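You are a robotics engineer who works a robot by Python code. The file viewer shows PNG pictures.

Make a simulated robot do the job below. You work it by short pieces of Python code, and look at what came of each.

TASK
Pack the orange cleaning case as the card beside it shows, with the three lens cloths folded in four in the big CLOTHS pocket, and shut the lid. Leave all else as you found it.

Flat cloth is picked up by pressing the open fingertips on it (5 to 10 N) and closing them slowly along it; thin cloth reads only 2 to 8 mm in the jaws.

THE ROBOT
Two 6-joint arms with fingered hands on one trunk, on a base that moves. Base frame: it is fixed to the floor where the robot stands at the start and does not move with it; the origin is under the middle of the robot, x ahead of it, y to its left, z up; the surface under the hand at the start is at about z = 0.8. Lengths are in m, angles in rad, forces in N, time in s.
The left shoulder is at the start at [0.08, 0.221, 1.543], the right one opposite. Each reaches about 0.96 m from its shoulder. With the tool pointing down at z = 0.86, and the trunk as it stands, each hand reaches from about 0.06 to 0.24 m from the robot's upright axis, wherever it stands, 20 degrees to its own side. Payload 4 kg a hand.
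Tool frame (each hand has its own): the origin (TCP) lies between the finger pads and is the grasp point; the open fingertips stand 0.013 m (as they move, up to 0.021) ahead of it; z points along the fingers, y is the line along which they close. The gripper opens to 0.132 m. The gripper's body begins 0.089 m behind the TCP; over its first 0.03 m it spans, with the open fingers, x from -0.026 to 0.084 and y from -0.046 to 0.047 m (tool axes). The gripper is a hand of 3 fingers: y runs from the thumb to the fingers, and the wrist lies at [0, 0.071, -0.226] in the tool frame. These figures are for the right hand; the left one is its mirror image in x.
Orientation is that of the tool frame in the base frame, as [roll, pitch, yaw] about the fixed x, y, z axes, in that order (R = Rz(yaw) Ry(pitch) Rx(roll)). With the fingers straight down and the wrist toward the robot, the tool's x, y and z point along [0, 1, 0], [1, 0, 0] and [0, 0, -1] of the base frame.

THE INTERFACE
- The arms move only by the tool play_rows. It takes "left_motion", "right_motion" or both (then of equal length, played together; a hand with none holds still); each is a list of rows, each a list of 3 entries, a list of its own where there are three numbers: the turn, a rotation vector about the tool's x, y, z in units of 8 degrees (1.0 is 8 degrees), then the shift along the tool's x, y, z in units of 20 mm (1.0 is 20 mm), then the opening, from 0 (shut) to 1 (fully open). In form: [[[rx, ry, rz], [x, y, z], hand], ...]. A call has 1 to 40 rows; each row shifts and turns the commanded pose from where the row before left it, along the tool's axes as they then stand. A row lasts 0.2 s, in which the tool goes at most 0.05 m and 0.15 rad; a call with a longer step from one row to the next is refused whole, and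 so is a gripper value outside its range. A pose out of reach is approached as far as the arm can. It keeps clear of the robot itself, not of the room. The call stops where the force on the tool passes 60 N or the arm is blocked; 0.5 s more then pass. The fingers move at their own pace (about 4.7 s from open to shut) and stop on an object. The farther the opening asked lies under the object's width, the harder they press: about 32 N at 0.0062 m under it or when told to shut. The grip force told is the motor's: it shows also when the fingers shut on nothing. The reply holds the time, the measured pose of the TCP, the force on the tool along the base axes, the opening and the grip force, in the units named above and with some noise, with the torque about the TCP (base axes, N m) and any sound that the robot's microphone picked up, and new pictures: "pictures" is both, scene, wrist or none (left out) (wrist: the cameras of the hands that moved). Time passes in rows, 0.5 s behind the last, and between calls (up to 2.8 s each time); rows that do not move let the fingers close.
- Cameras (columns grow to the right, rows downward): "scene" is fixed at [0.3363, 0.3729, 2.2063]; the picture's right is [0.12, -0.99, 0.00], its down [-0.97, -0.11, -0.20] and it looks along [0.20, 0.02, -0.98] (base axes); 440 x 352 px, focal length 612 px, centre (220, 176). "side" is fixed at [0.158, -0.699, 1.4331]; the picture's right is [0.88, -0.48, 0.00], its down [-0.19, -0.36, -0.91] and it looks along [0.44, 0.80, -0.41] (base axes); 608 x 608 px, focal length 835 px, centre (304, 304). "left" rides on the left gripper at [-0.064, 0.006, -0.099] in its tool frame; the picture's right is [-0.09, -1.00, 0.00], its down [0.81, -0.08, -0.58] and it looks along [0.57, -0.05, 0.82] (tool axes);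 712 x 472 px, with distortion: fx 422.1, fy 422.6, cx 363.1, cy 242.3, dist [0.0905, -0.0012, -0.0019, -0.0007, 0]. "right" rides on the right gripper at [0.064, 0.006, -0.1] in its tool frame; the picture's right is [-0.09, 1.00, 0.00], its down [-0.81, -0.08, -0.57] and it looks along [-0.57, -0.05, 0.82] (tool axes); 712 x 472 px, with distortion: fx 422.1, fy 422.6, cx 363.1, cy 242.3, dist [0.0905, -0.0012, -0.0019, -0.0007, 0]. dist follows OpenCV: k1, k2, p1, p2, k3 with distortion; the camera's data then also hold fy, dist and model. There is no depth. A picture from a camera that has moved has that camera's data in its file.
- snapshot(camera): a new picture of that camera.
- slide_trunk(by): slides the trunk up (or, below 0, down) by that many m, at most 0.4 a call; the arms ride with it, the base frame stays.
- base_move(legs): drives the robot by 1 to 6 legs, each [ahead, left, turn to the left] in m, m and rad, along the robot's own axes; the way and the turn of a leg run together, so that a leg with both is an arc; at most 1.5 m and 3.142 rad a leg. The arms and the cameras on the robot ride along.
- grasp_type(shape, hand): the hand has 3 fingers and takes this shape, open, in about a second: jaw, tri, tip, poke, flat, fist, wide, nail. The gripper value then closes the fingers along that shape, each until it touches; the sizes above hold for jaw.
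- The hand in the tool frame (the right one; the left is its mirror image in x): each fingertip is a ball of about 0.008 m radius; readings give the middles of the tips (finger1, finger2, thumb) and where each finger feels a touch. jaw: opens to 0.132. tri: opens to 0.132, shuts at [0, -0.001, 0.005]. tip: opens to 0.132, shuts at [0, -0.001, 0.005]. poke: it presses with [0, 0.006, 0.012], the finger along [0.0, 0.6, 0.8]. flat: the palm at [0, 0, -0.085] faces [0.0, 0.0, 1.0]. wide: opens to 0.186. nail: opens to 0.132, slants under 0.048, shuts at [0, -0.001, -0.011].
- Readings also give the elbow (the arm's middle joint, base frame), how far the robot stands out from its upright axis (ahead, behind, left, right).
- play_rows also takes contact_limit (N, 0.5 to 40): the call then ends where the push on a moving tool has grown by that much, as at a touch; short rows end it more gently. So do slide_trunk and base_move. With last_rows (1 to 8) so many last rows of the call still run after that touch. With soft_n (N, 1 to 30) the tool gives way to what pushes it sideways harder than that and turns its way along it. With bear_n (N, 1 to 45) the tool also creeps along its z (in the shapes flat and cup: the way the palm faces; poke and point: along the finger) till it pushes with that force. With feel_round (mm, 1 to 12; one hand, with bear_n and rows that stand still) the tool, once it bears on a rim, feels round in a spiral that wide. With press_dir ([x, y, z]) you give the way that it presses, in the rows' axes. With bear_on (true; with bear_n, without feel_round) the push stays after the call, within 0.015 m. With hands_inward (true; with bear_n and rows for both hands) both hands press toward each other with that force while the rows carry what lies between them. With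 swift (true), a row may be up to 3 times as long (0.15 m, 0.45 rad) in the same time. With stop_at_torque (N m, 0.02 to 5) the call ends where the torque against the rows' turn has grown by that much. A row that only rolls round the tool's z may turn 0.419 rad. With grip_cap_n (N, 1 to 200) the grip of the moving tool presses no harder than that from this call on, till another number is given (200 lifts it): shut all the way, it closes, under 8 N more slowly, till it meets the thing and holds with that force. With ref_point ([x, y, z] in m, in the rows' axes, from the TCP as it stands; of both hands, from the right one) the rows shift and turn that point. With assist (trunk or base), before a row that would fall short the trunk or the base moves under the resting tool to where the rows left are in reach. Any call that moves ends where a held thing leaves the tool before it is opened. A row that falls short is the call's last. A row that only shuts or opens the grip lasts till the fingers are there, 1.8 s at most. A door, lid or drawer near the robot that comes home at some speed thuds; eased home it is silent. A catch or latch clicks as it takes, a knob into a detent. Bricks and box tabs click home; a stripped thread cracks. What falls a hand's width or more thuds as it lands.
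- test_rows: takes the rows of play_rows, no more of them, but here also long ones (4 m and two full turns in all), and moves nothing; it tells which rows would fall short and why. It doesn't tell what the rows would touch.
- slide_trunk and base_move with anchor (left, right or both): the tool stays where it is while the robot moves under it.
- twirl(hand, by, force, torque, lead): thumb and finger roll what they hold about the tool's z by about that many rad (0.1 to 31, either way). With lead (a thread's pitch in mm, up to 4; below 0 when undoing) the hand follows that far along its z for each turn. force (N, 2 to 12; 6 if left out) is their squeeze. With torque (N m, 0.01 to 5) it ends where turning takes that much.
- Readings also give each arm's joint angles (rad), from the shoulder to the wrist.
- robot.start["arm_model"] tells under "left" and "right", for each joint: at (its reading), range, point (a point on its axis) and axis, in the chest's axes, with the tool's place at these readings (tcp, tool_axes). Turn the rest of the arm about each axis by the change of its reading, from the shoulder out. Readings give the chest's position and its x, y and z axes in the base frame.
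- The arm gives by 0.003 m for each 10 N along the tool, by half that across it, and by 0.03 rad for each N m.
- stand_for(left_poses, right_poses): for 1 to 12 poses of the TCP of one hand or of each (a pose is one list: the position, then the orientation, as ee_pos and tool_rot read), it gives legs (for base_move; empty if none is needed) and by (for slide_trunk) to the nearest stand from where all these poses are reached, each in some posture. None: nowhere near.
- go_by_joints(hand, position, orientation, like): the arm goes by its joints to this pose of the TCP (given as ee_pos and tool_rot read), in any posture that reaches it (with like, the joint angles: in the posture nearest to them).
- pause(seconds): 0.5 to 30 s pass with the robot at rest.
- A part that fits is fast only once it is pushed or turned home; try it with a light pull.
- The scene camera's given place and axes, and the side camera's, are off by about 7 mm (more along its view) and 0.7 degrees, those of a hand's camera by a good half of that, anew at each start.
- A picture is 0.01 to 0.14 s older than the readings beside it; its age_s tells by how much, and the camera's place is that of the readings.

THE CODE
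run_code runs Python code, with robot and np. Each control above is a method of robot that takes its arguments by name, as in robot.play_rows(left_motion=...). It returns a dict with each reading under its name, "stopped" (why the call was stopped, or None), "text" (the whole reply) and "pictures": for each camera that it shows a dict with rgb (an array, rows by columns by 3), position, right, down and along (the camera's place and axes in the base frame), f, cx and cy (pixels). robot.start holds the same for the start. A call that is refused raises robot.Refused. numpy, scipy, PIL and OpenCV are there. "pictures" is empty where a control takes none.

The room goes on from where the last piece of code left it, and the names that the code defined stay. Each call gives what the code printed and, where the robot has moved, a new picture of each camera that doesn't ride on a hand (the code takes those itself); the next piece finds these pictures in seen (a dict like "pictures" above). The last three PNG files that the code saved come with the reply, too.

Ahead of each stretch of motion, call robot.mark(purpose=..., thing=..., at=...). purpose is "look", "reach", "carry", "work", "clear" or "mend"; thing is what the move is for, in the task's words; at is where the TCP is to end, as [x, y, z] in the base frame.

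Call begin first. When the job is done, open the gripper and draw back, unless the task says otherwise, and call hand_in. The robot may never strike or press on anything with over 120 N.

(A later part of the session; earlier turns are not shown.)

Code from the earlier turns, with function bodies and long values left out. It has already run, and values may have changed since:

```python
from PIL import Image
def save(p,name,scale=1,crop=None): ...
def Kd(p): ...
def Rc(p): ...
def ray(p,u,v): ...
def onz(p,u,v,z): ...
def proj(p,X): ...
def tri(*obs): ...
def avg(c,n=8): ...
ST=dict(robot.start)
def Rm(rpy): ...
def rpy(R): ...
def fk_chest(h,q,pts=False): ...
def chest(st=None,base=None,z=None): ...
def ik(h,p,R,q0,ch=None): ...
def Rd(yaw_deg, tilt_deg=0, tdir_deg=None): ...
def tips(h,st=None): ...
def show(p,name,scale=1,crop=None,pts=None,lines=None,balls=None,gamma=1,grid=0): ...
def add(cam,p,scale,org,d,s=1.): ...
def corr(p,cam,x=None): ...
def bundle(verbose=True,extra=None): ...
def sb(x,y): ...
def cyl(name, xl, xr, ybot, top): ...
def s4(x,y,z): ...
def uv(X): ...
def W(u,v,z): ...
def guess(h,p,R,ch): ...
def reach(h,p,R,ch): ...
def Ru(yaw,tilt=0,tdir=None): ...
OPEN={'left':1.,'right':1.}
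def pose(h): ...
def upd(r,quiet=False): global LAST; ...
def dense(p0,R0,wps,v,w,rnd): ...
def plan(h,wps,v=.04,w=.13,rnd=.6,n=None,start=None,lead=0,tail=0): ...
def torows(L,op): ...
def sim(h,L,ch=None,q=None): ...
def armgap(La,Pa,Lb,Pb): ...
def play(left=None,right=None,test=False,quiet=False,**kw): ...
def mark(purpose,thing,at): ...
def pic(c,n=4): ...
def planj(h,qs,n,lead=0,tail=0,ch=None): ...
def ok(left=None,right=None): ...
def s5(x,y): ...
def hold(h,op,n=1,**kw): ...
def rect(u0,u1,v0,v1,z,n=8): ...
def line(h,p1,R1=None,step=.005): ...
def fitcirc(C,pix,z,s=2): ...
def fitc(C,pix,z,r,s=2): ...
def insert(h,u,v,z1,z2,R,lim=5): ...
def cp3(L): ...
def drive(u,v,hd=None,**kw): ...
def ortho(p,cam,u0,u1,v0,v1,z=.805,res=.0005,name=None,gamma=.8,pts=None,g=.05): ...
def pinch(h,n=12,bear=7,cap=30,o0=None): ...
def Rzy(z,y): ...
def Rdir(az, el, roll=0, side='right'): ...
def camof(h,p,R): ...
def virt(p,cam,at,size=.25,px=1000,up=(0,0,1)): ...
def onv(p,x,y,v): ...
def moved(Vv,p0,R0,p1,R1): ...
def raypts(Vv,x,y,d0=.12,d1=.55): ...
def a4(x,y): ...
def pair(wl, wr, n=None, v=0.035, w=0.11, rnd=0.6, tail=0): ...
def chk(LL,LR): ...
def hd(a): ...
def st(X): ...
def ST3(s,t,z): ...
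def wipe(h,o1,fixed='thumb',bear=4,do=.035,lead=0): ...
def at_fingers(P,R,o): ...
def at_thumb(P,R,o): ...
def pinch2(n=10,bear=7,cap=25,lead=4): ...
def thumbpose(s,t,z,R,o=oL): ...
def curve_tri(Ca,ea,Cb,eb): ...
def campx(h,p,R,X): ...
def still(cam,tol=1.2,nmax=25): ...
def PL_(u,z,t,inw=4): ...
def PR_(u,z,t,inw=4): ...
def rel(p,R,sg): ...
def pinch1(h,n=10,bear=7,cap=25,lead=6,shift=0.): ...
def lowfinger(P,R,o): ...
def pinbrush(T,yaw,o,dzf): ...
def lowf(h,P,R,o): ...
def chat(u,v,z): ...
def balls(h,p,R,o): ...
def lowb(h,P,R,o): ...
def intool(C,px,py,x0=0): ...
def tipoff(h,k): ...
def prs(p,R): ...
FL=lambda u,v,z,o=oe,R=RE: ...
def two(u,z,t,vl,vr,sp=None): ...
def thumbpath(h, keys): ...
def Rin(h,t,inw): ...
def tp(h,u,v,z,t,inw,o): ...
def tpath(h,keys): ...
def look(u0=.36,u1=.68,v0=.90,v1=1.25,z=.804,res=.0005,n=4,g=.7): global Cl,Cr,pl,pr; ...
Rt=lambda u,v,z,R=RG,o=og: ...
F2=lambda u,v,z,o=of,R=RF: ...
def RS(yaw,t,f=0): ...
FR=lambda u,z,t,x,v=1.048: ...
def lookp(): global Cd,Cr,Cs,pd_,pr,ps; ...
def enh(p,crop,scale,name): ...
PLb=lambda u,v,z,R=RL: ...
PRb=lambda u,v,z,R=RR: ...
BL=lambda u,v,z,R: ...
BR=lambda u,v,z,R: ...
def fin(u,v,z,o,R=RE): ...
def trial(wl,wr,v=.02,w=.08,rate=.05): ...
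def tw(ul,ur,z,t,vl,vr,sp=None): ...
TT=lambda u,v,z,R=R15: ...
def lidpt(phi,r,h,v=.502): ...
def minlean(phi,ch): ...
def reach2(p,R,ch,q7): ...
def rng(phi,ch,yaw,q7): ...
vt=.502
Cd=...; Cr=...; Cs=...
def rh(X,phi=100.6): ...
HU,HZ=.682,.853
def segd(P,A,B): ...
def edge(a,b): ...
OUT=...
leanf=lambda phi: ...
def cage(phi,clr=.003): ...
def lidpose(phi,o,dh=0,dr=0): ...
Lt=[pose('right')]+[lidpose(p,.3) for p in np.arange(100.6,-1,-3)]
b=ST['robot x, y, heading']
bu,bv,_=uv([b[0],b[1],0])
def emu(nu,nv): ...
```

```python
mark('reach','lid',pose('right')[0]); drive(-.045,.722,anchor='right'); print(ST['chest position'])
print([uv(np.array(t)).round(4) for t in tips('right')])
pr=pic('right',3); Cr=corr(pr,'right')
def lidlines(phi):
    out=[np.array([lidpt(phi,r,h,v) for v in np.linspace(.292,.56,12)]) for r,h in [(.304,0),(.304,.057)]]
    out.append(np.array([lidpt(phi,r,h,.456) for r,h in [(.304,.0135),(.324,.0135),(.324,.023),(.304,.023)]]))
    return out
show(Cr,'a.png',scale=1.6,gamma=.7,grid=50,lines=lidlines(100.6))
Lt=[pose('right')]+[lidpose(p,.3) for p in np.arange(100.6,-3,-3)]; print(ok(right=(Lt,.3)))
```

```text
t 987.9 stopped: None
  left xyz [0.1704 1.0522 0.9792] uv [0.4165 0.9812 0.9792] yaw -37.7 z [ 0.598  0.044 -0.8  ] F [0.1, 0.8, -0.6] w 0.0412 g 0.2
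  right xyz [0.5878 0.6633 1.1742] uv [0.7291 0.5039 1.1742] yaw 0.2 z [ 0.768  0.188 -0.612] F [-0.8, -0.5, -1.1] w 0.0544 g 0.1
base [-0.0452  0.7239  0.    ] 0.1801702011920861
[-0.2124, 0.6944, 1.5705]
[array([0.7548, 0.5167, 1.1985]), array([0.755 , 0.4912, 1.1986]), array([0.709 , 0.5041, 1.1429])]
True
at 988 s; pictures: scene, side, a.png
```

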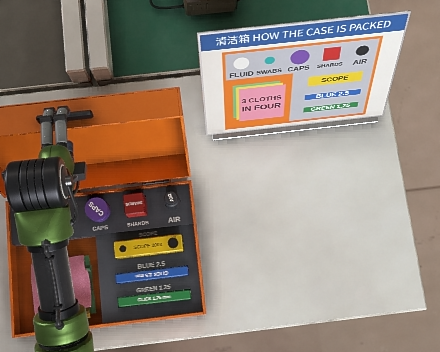

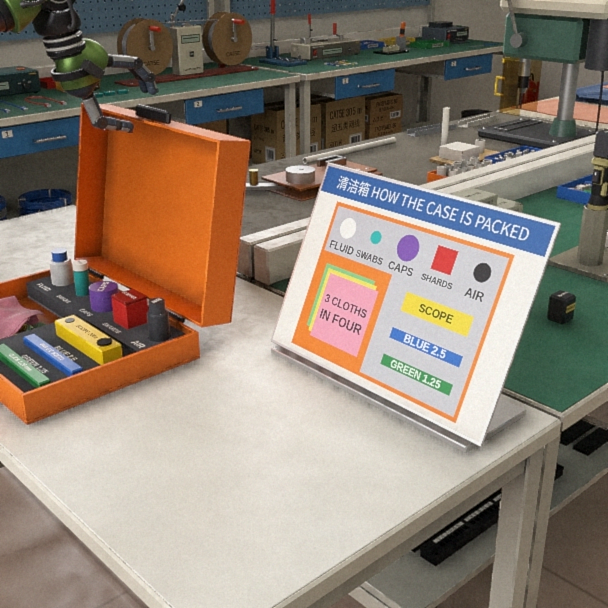

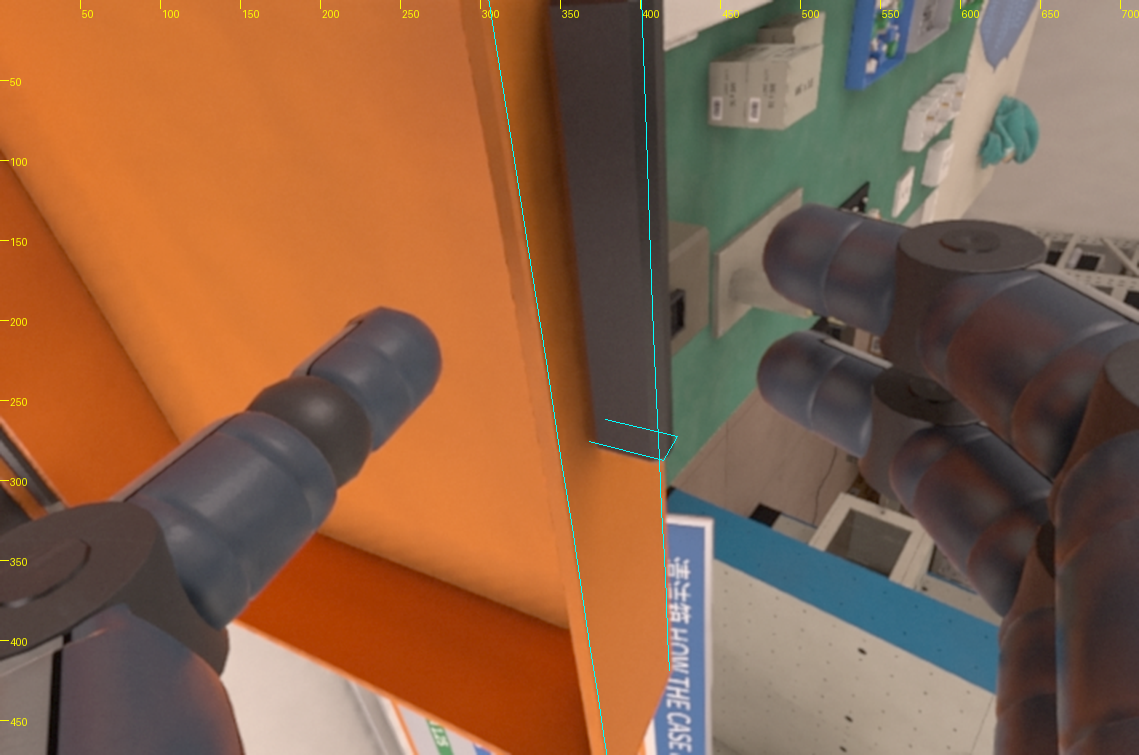

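```python
wp=[lidpose(100.6,.39,dh=.003,dr=.022),lidpose(100.6,.35,dh=.005,dr=0.0005)]
L=plan('right',wp,v=.010,w=.06,rnd=.4); n=len(L)-1; op=np.linspace(.42,.35,n+1)[1:]
if ok(right=(L,op)):
    mark('reach','lid',L[-1][0]); play(right=(L,op),grip_cap_n=10)
    print([rh(np.array(t)) for t in tips('right')])
    pr=pic('right',2); Cr=corr(pr,'right'); show(Cr,'a.png',scale=1.6,gamma=.7,grid=50,lines=lidlines(100.6))
    pd_=pic('side',3); Cd=corr(pd_,'side'); show(Cd,'b.png',scale=6,crop=(50,30,230,170),gamma=.7,grid=20)
```

```text
t 990.5 stopped: None
  left xyz [0.1704 1.0517 0.9794] uv [0.4163 0.9807 0.9794] yaw -37.7 z [ 0.598  0.044 -0.8  ] F [0.1, 0.9, -0.8] w 0.0412 g 0.0
  right xyz [0.616  0.6676 1.1348] uv [0.7575 0.5014 1.1348] yaw -0.1 z [ 0.745  0.187 -0.64 ] F [-0.6, -1.2, -1.3] w 0.0473 g 0.1
  | right joints allow a turn about the tool's z of: [2.967, -2.967]
[(0.3163, 0.0422, 0.5136), (0.3153, 0.042, 0.4889), (0.2608, 0.0098, 0.5014)]
at 991 s; pictures: scene, side, a.png, b.png
```

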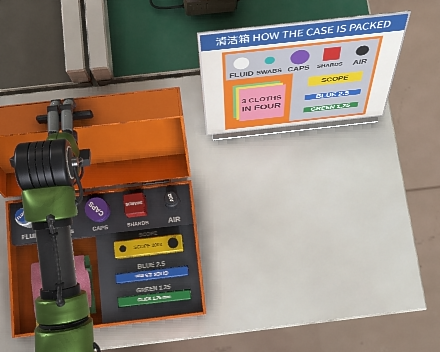

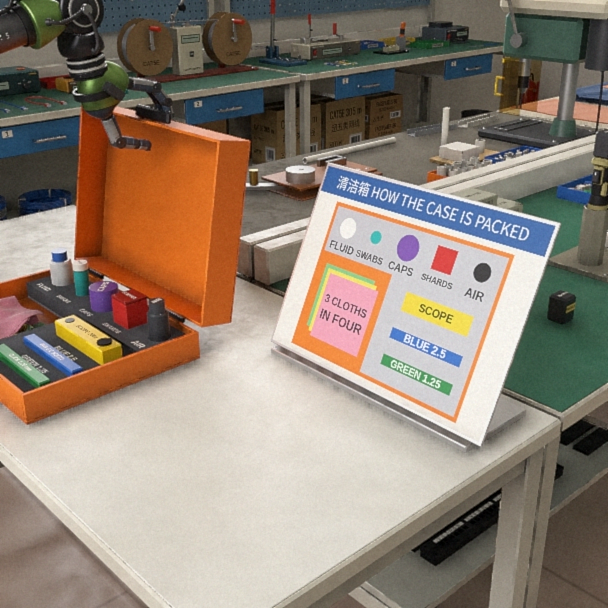

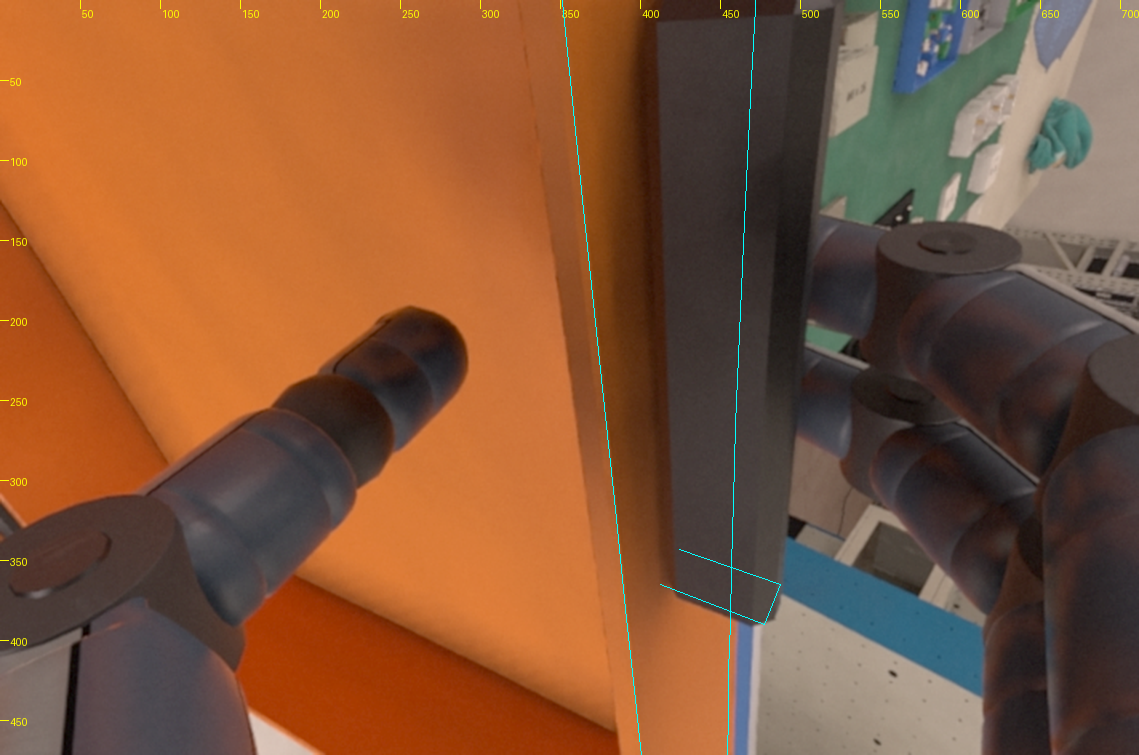

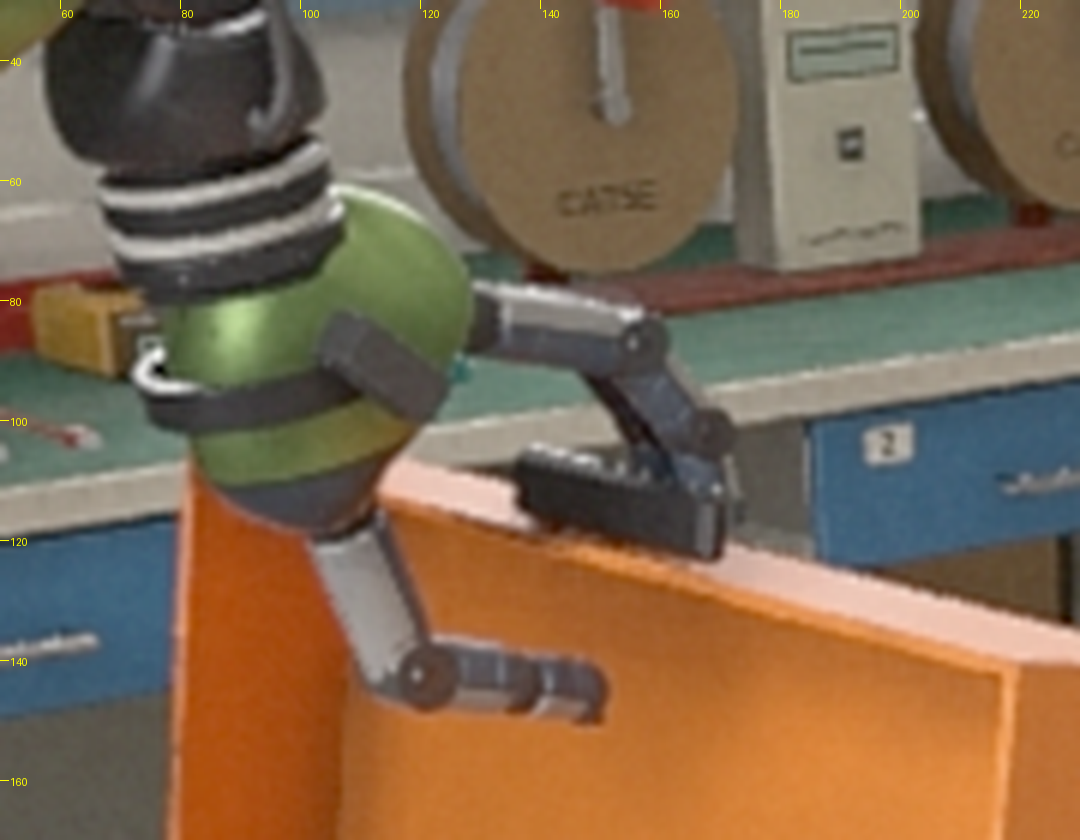

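```python
opf=lambda phi:np.interp(phi,[0,20,30,40,50,60,80,101],[.11,.115,.16,.195,.215,.235,.235,.35])
phis=100.6-np.cumsum([.6,1.2,1.8,2.3,2.7,3,3,3,3,3,3,3,2.7,2.3,1.6,.9]); op=opf(phis)
L=[pose('right')]+[lidpose(p,o,dh=.004*max(0,1-i/3)) for i,(p,o) in enumerate(zip(phis,op))]
print(phis[-1])
if ok(right=(L,op)):
    mark('work','lid',L[-1][0]); play(right=(L,op))
    ph=phis[-1]; print([rh(np.array(t),ph) for t in tips('right')])
    pr=pic('right',2); Cr=corr(pr,'right'); show(Cr,'a.png',scale=1.6,gamma=.7,grid=50,lines=lidlines(ph))
    pd_=pic('side',3); Cd=corr(pd_,'side'); show(Cd,'b.png',scale=3,crop=(0,30,260,430),gamma=.7,grid=20,lines=lidlines(ph))
```

```text
63.49999999999999
t 994.1 stopped: None
  left xyz [0.1702 1.0516 0.9794] uv [0.4161 0.9806 0.9794] yaw -37.7 z [ 0.598  0.044 -0.8  ] F [-0.1, 1.0, -0.6] w 0.0412 g 0.0
  right xyz [0.416  0.6184 1.1345] uv [0.5515 0.5013 1.1345] yaw -0.1 z [ 0.786  0.195 -0.586] F [-0.6, -0.7, -0.4] w 0.0311 g 0.1
  | right joints allow a turn about the tool's z of: [2.967, -2.967]
[(0.3169, 0.0319, 0.5133), (0.3162, 0.0315, 0.4893), (0.2956, -0.0102, 0.5004)]
at 994 s; pictures: scene, side, a.png, b.png
```

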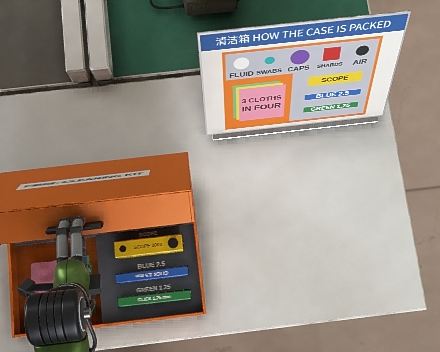

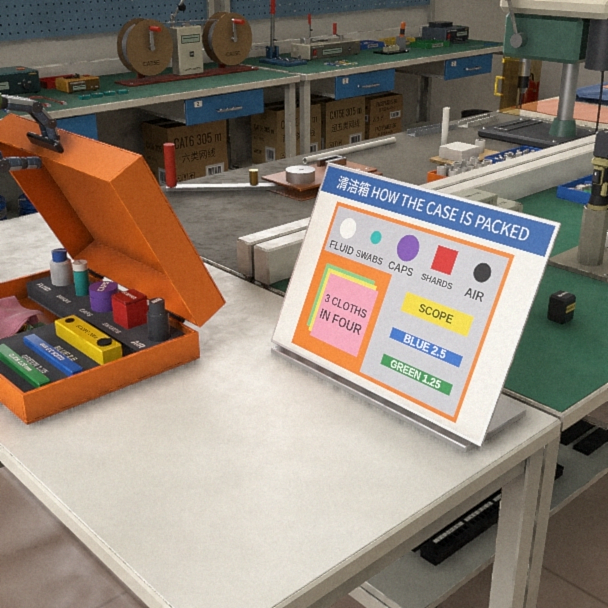

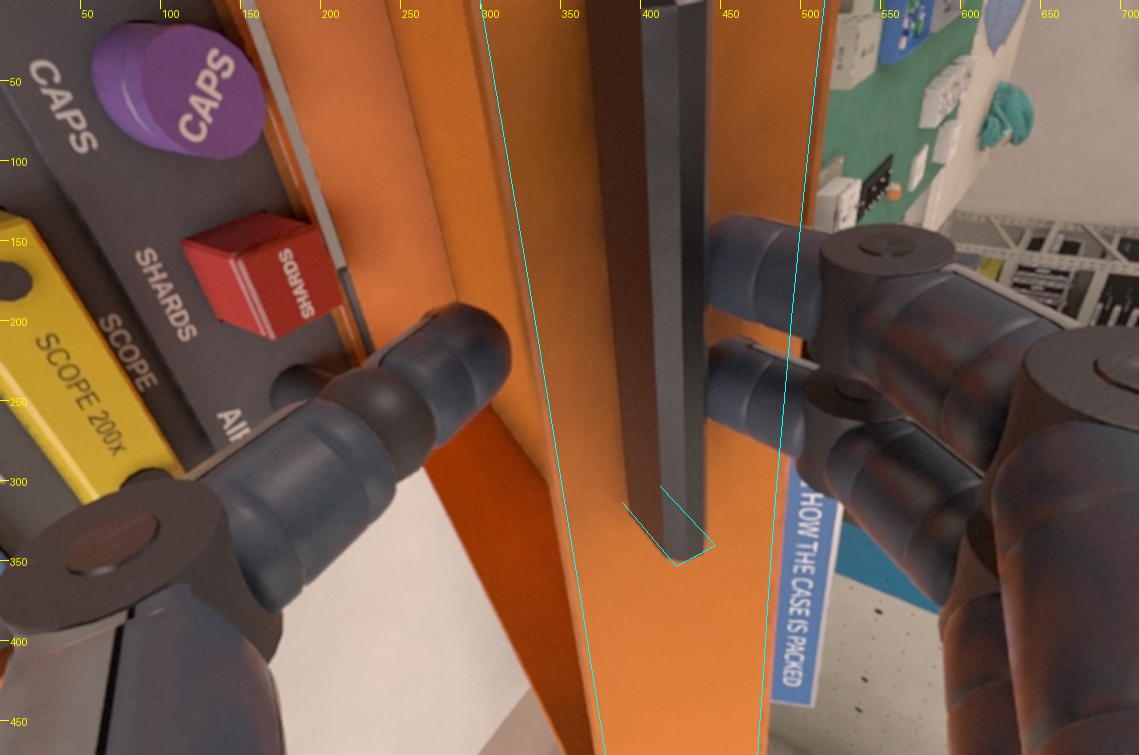

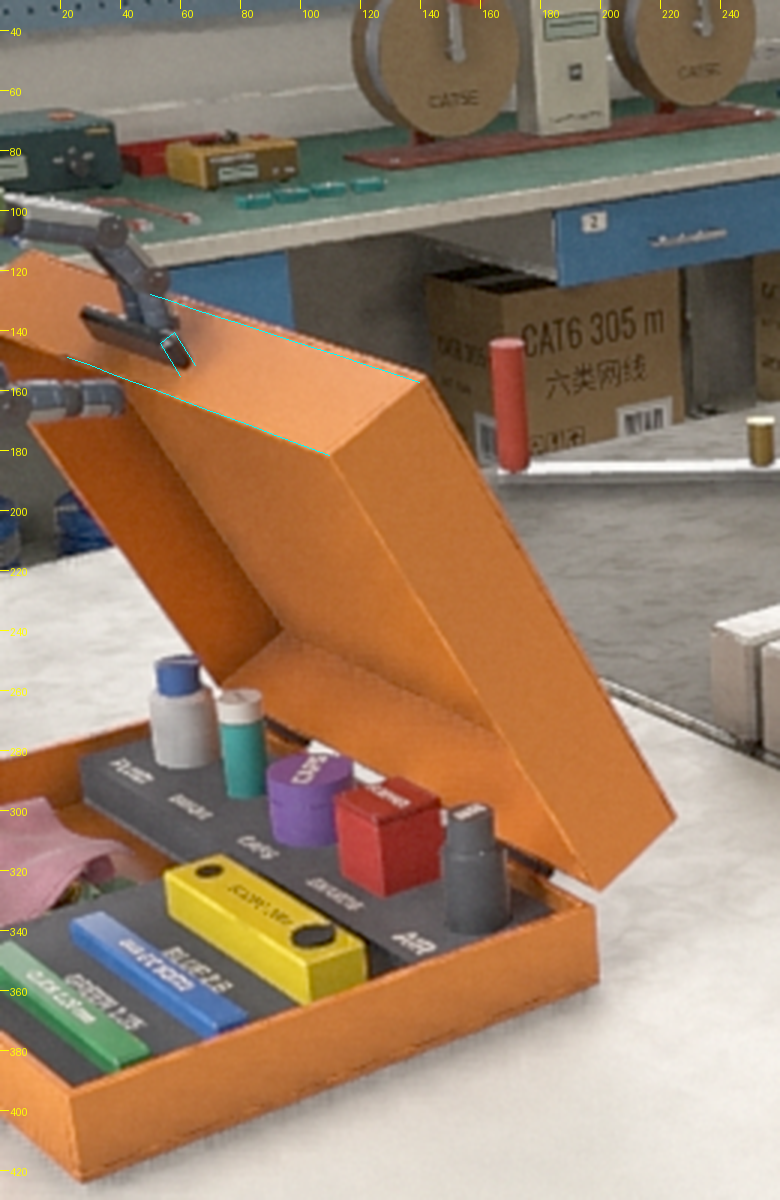

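```python
st=np.array([.9,1.7,2.4]+[2.8]*17+[2.3,1.7,1.2,.7]); phis=63.5-np.cumsum(st); op=opf(phis)
L=[pose('right')]+[lidpose(p,o,dr=-.001*min(1,i/12)) for i,(p,o) in enumerate(zip(phis,op))]
print(phis[-1])
if ok(right=(L,op)):
    mark('work','lid',L[-1][0]); play(right=(L,op))
    ph=phis[-1]; print([rh(np.array(t),ph) for t in tips('right')])
    pr=pic('right',2); Cr=corr(pr,'right'); show(Cr,'a.png',scale=1.6,gamma=.7,grid=50,lines=lidlines(ph))
    pd_=pic('side',3); Cd=corr(pd_,'side'); show(Cd,'b.png',scale=4,crop=(0,220,260,440),gamma=.7,grid=20,lines=lidlines(ph))
```

```text
5.000000000000014
t 999.4 stopped: None
  left xyz [0.1702 1.0515 0.9795] uv [0.4161 0.9805 0.9795] yaw -37.7 z [ 0.598  0.044 -0.8  ] F [0.1, 0.8, -0.6] w 0.0412 g 0.0
  right xyz [0.2333 0.5738 0.8975] uv [0.3634 0.5016 0.8975] yaw 0.6 z [ 0.948  0.225 -0.226] F [-0.3, 0.8, -2.7] w 0.0147 g 0.0
  | right_touch: [-, -, [-0.0007, -0.0099, 0.0039]]
  | right joints allow a turn about the tool's z of: [0.0, 0.0]
[(0.3146, 0.0315, 0.5137), (0.3137, 0.0315, 0.4895), (0.3196, -0.0013, 0.5016)]
at 999 s; pictures: scene, side, a.png, b.png
```

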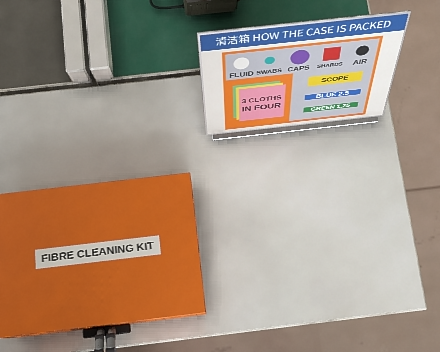

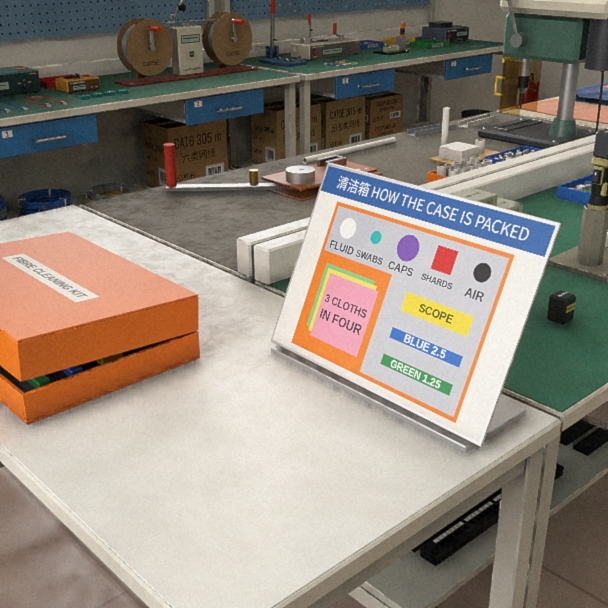

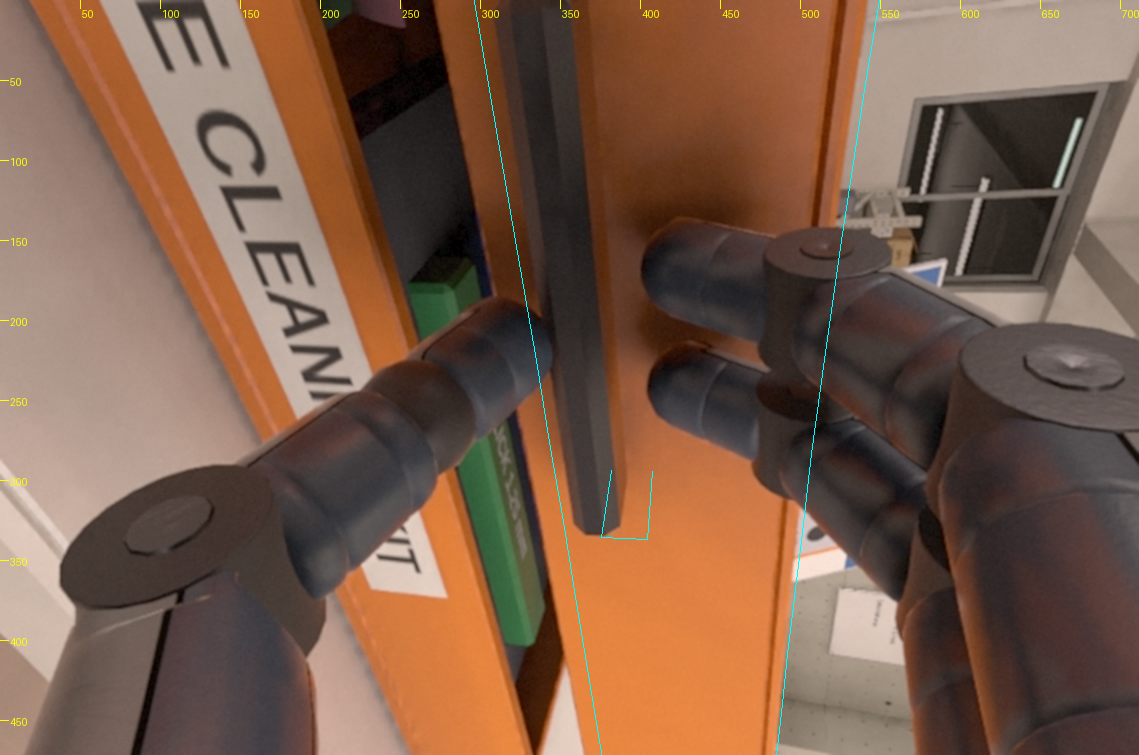

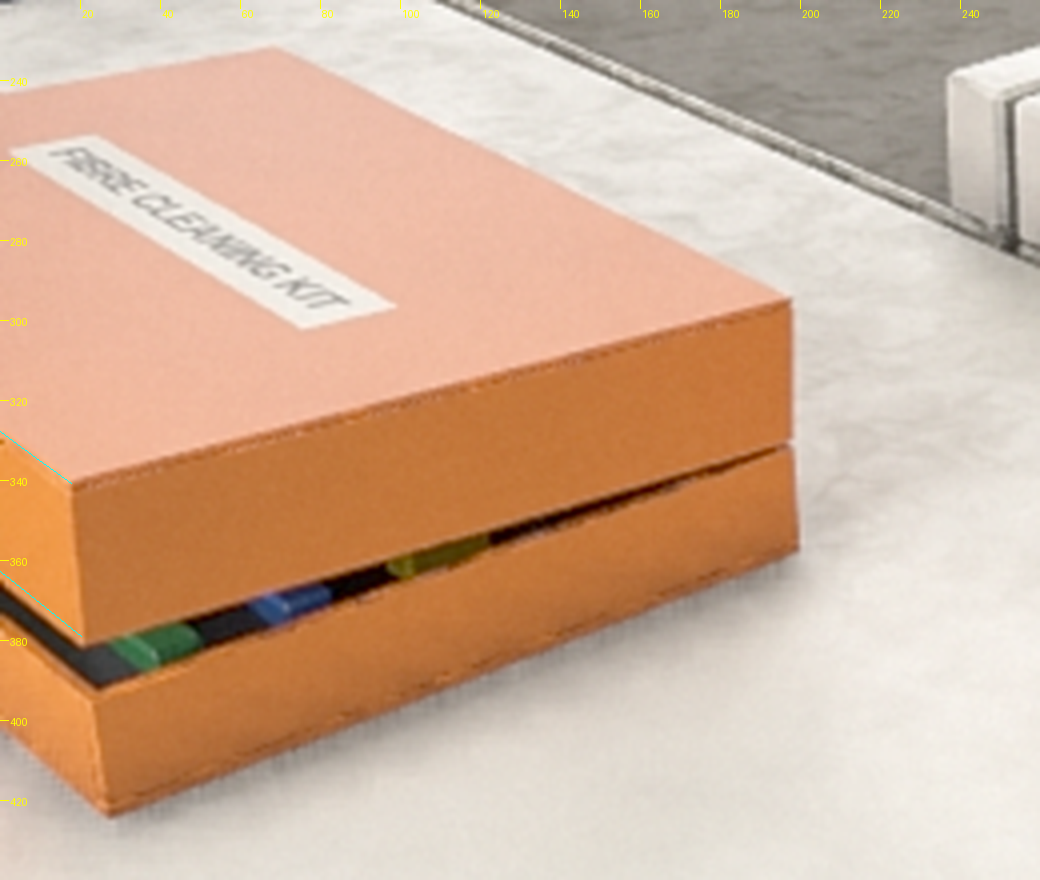

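```python
phis=np.r_[4.3,3.5,2.7,1.9,1.3,.8,.4,0,-.3,-.6,-.9,-1.2]; op=np.full(len(phis),OPEN['right'])
L=[pose('right')]+[lidpose(p,o,dr=-.001) for p,o in zip(phis,op)]
if ok(right=(L,op)):
    mark('work','lid',L[-1][0]); r=play(right=(L,op),contact_limit=8)
    print([rh(np.array(t),0) for t in tips('right')])
    pr=pic('right',2); Cr=corr(pr,'right'); show(Cr,'a.png',scale=1.6,gamma=.7,grid=50)
    pd_=pic('side',3); Cd=corr(pd_,'side'); show(Cd,'b.png',scale=4,crop=(0,220,260,440),gamma=.7,grid=20)
```

```text
t 1002.5 stopped: None
  left xyz [0.1696 1.0517 0.9795] uv [0.4156 0.9809 0.9795] yaw -37.7 z [ 0.6    0.043 -0.799] F [-0.2, 0.8, -0.6] w 0.0412 g 0.1
  right xyz [0.229  0.5732 0.8659] uv [0.3591 0.502  0.8659] yaw -0.3 z [ 0.957  0.237 -0.166] F [-1.9, -0.6, 3.8] w 0.0166 g 0.0
  | right_touch: [[0.011, 0.0121, 0.0076], [-0.0122, 0.0128, 0.0066], -]
  | right joints allow a turn about the tool's z of: [0.0, 0.0]
[(0.3145, 0.029, 0.5137), (0.3143, 0.0301, 0.4901), (0.3217, -0.0032, 0.5019)]
at 1002 s; pictures: scene, side, a.png, b.png
```

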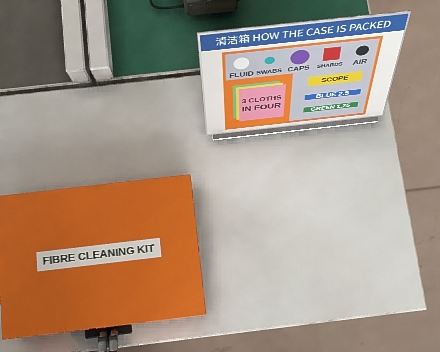

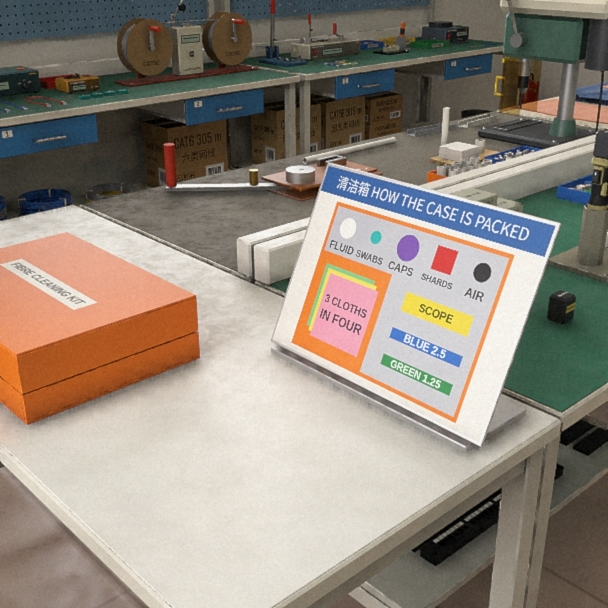

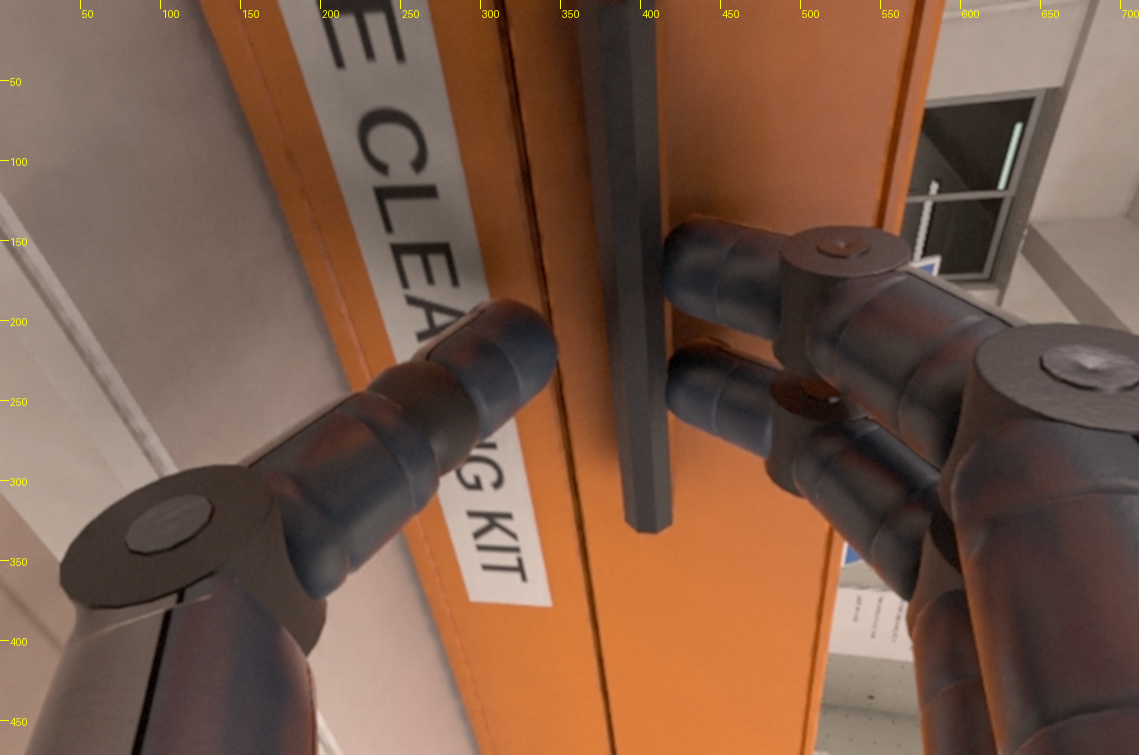

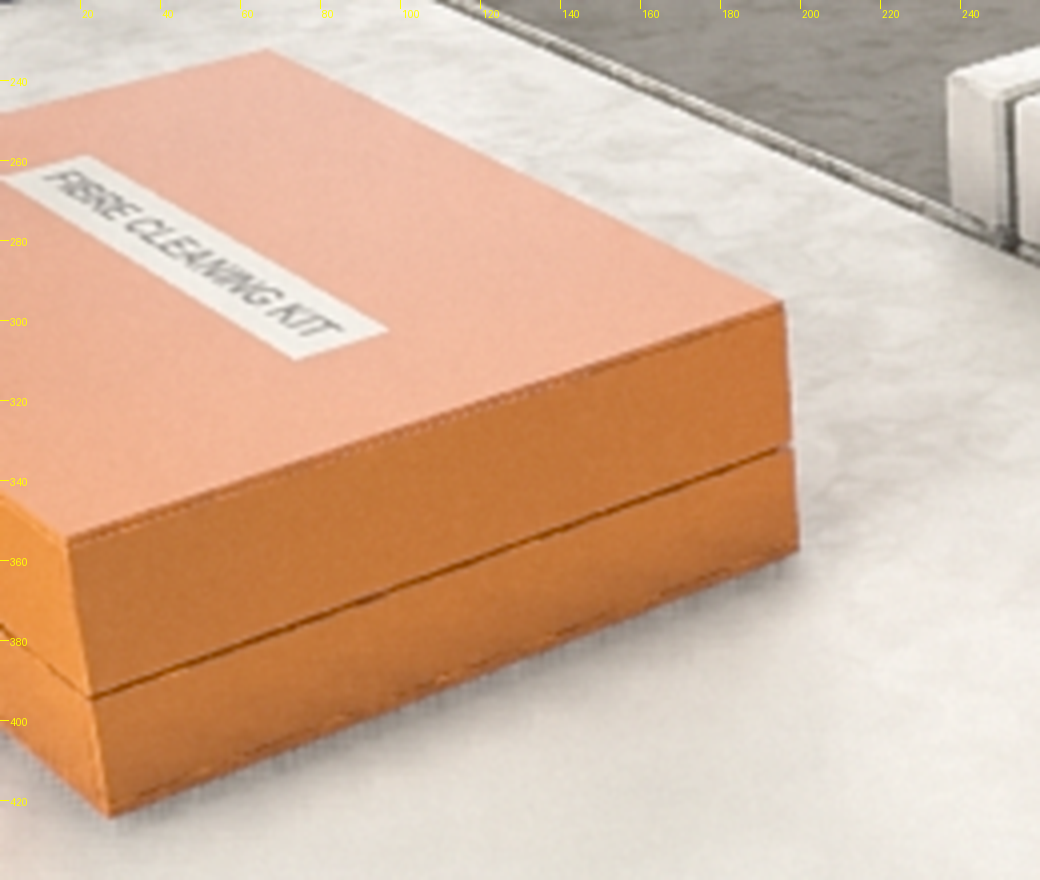

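```python
wp=[(W(.350,vt,.872),Ru(0,79,0),.006),(W(.322,vt,.882),Ru(0,70,0),.012),(W(.305,vt,.925),Ru(0,55,0)),(W(.31,vt,.99),Ru(0,47,0))]
L=plan('right',wp,v=.018,w=.07,rnd=.5); n=len(L)-1; op=np.minimum(.7,.11+.04*np.arange(1,n+1))
for i in range(n): print(round(op[i],2),balls('right',*L[i+1],op[i])[::2])
print(ok(right=(L,op)))
```

```text
0.15 [array([0.366, 0.514, 0.883]), array([0.359, 0.502, 0.847])]
0.19 [array([0.363, 0.514, 0.888]), array([0.354, 0.502, 0.847])]
0.23 [array([0.358, 0.514, 0.894]), array([0.347, 0.502, 0.848])]
0.27 [array([0.349, 0.514, 0.9  ]), array([0.335, 0.502, 0.849])]
0.31 [array([0.341, 0.514, 0.906]), array([0.321, 0.502, 0.851])]
0.35 [array([0.336, 0.514, 0.916]), array([0.311, 0.502, 0.857])]
0.39 [array([0.334, 0.514, 0.928]), array([0.303, 0.502, 0.867])]
0.43 [array([0.333, 0.514, 0.94 ]), array([0.295, 0.502, 0.877])]
0.47 [array([0.333, 0.514, 0.952]), array([0.288, 0.502, 0.887])]
0.51 [array([0.335, 0.514, 0.969]), array([0.284, 0.502, 0.902])]
0.55 [array([0.339, 0.514, 0.987]), array([0.282, 0.502, 0.918])]
0.59 [array([0.343, 0.514, 1.006]), array([0.28 , 0.502, 0.935])]
0.63 [array([0.347, 0.514, 1.02 ]), array([0.278, 0.502, 0.947])]
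0.67 [array([0.349, 0.514, 1.025]), array([0.277, 0.502, 0.948])]
True
at 1002 s; pictures: scene, side
```

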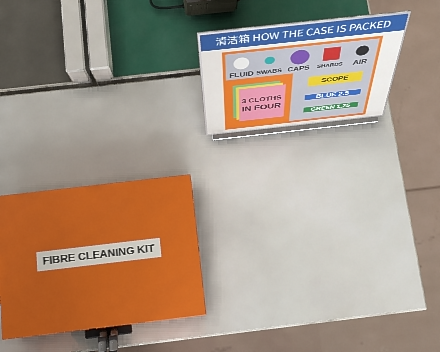

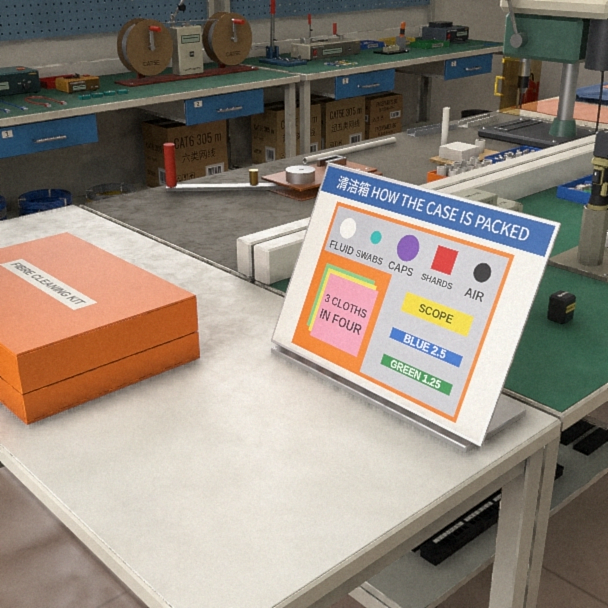

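```python
mark('clear','lid',L[-1][0]); play(right=(L,op))
pr=pic('right',2); Cr=corr(pr,'right'); show(Cr,'a.png',scale=1.4,gamma=.7)
pd_=pic('side',4); Cd=corr(pd_,'side'); show(Cd,'b.png',scale=4,crop=(0,220,260,440),gamma=.7,grid=20)
s0=robot.start['pictures']; im=Image.new('RGB',(880+1216,608))
im.paste(Image.fromarray(s0['scene']['rgb']),(0,0)); im.paste(Image.fromarray(pic('scene',2)['rgb']),(440,0)); im.paste(Image.fromarray(s0['side']['rgb']),(880,0)); im.paste(Image.fromarray(pd_['rgb']),(1488,0)); im.save('c.png')
```

```text
t 1006.7 stopped: None
  left xyz [0.1699 1.0516 0.9796] uv [0.4158 0.9807 0.9796] yaw -37.7 z [ 0.598  0.044 -0.8  ] F [0.1, 0.9, -0.5] w 0.0412 g 0.0
  right xyz [0.1819 0.5613 0.9881] uv [0.3105 0.5017 0.9881] yaw 0.0 z [ 0.705  0.175 -0.687] F [-0.6, -0.4, -0.8] w 0.0886 g 0.1
  | right joints allow a turn about the tool's z of: [0.524, -2.793]
at 1007 s; pictures: scene, side, a.png, b.png
```

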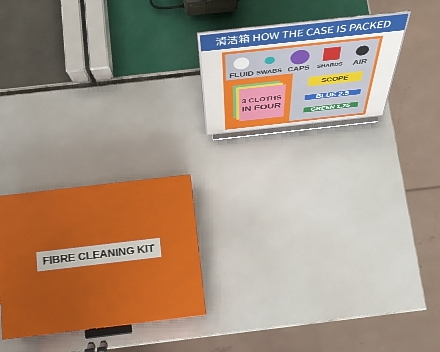

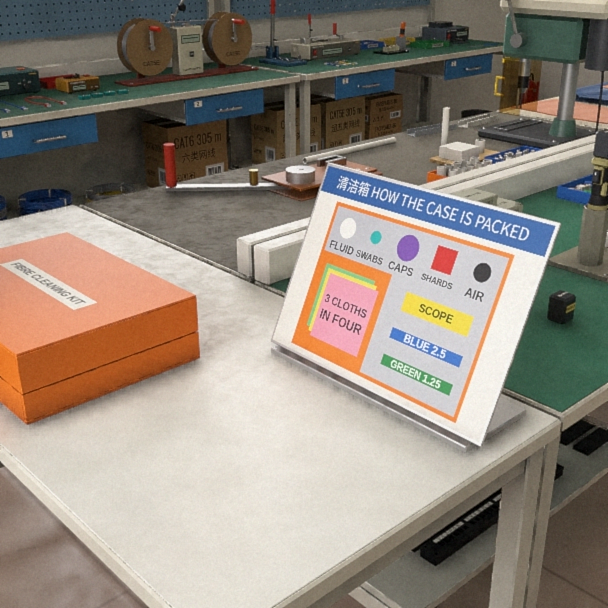

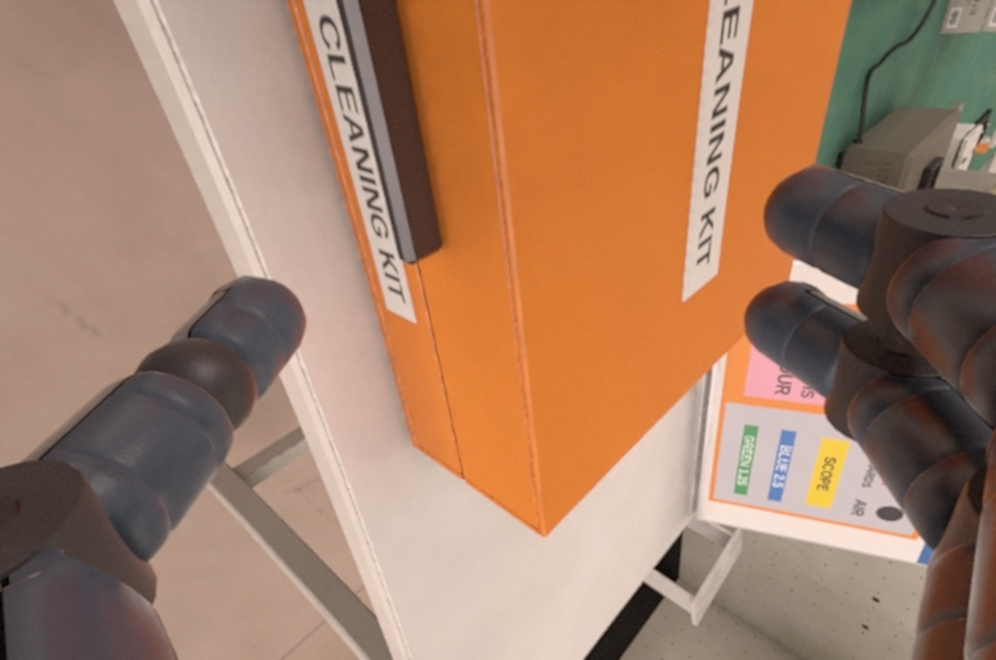

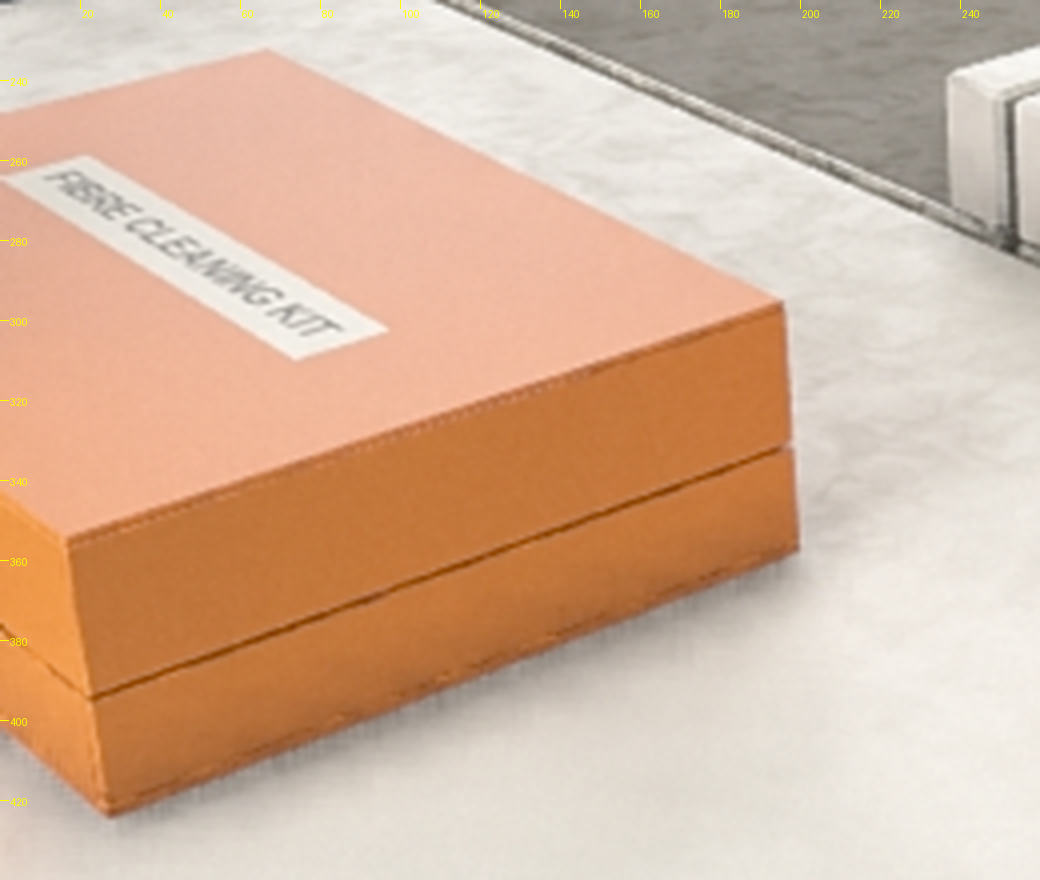

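```python
im=Image.new('RGB',(1216,960))
im.paste(Image.fromarray(s0['scene']['rgb']),(0,0)); im.paste(Image.fromarray(pic('scene',2)['rgb']),(608,0)); im.paste(Image.fromarray(s0['side']['rgb']),(0,352)); im.paste(Image.fromarray(pd_['rgb']),(608,352)); im.save('c.png')
```

```text
at 1007 s; pictures: c.png
```

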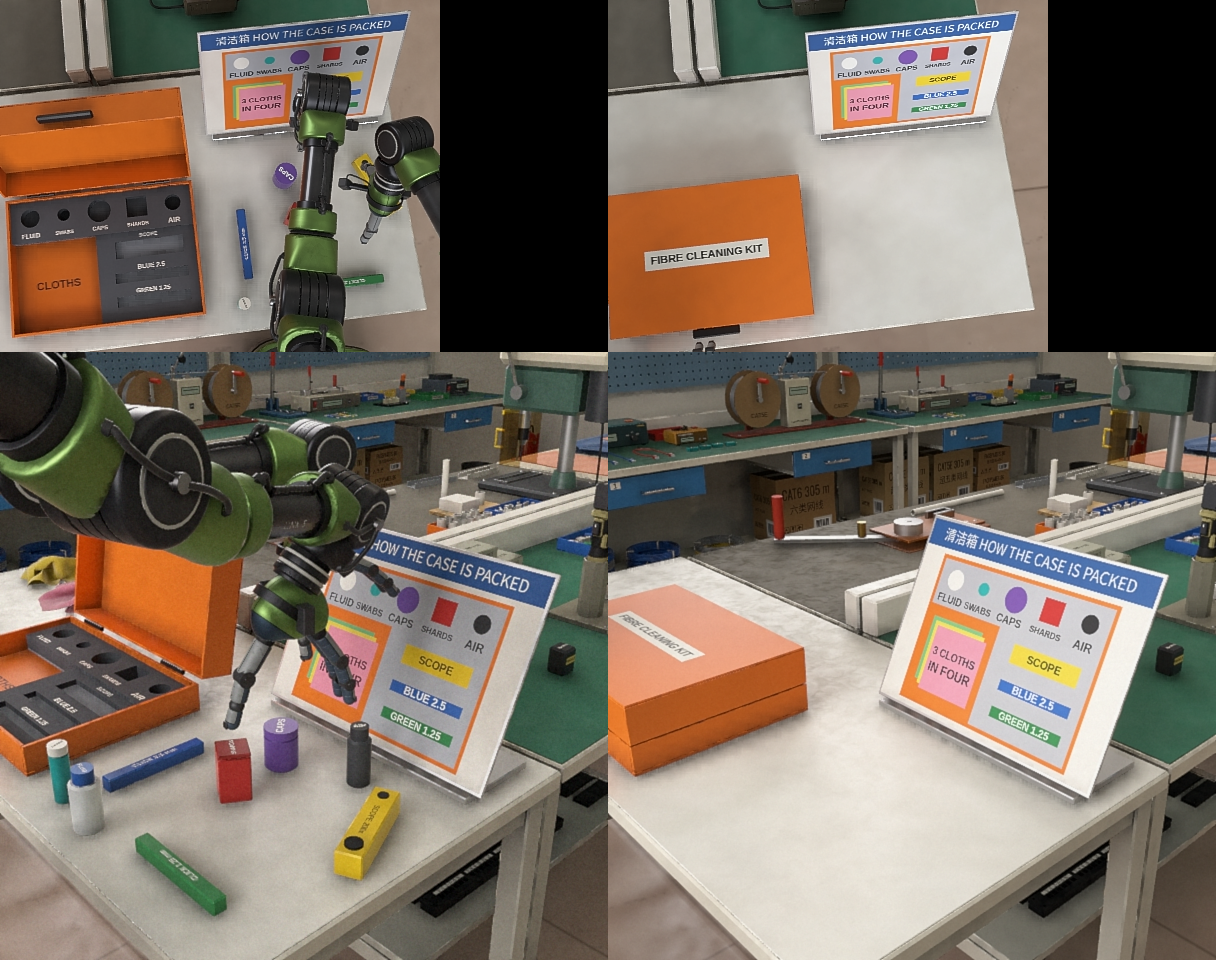

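Request:
hand_in()

```text
Handed in.
```

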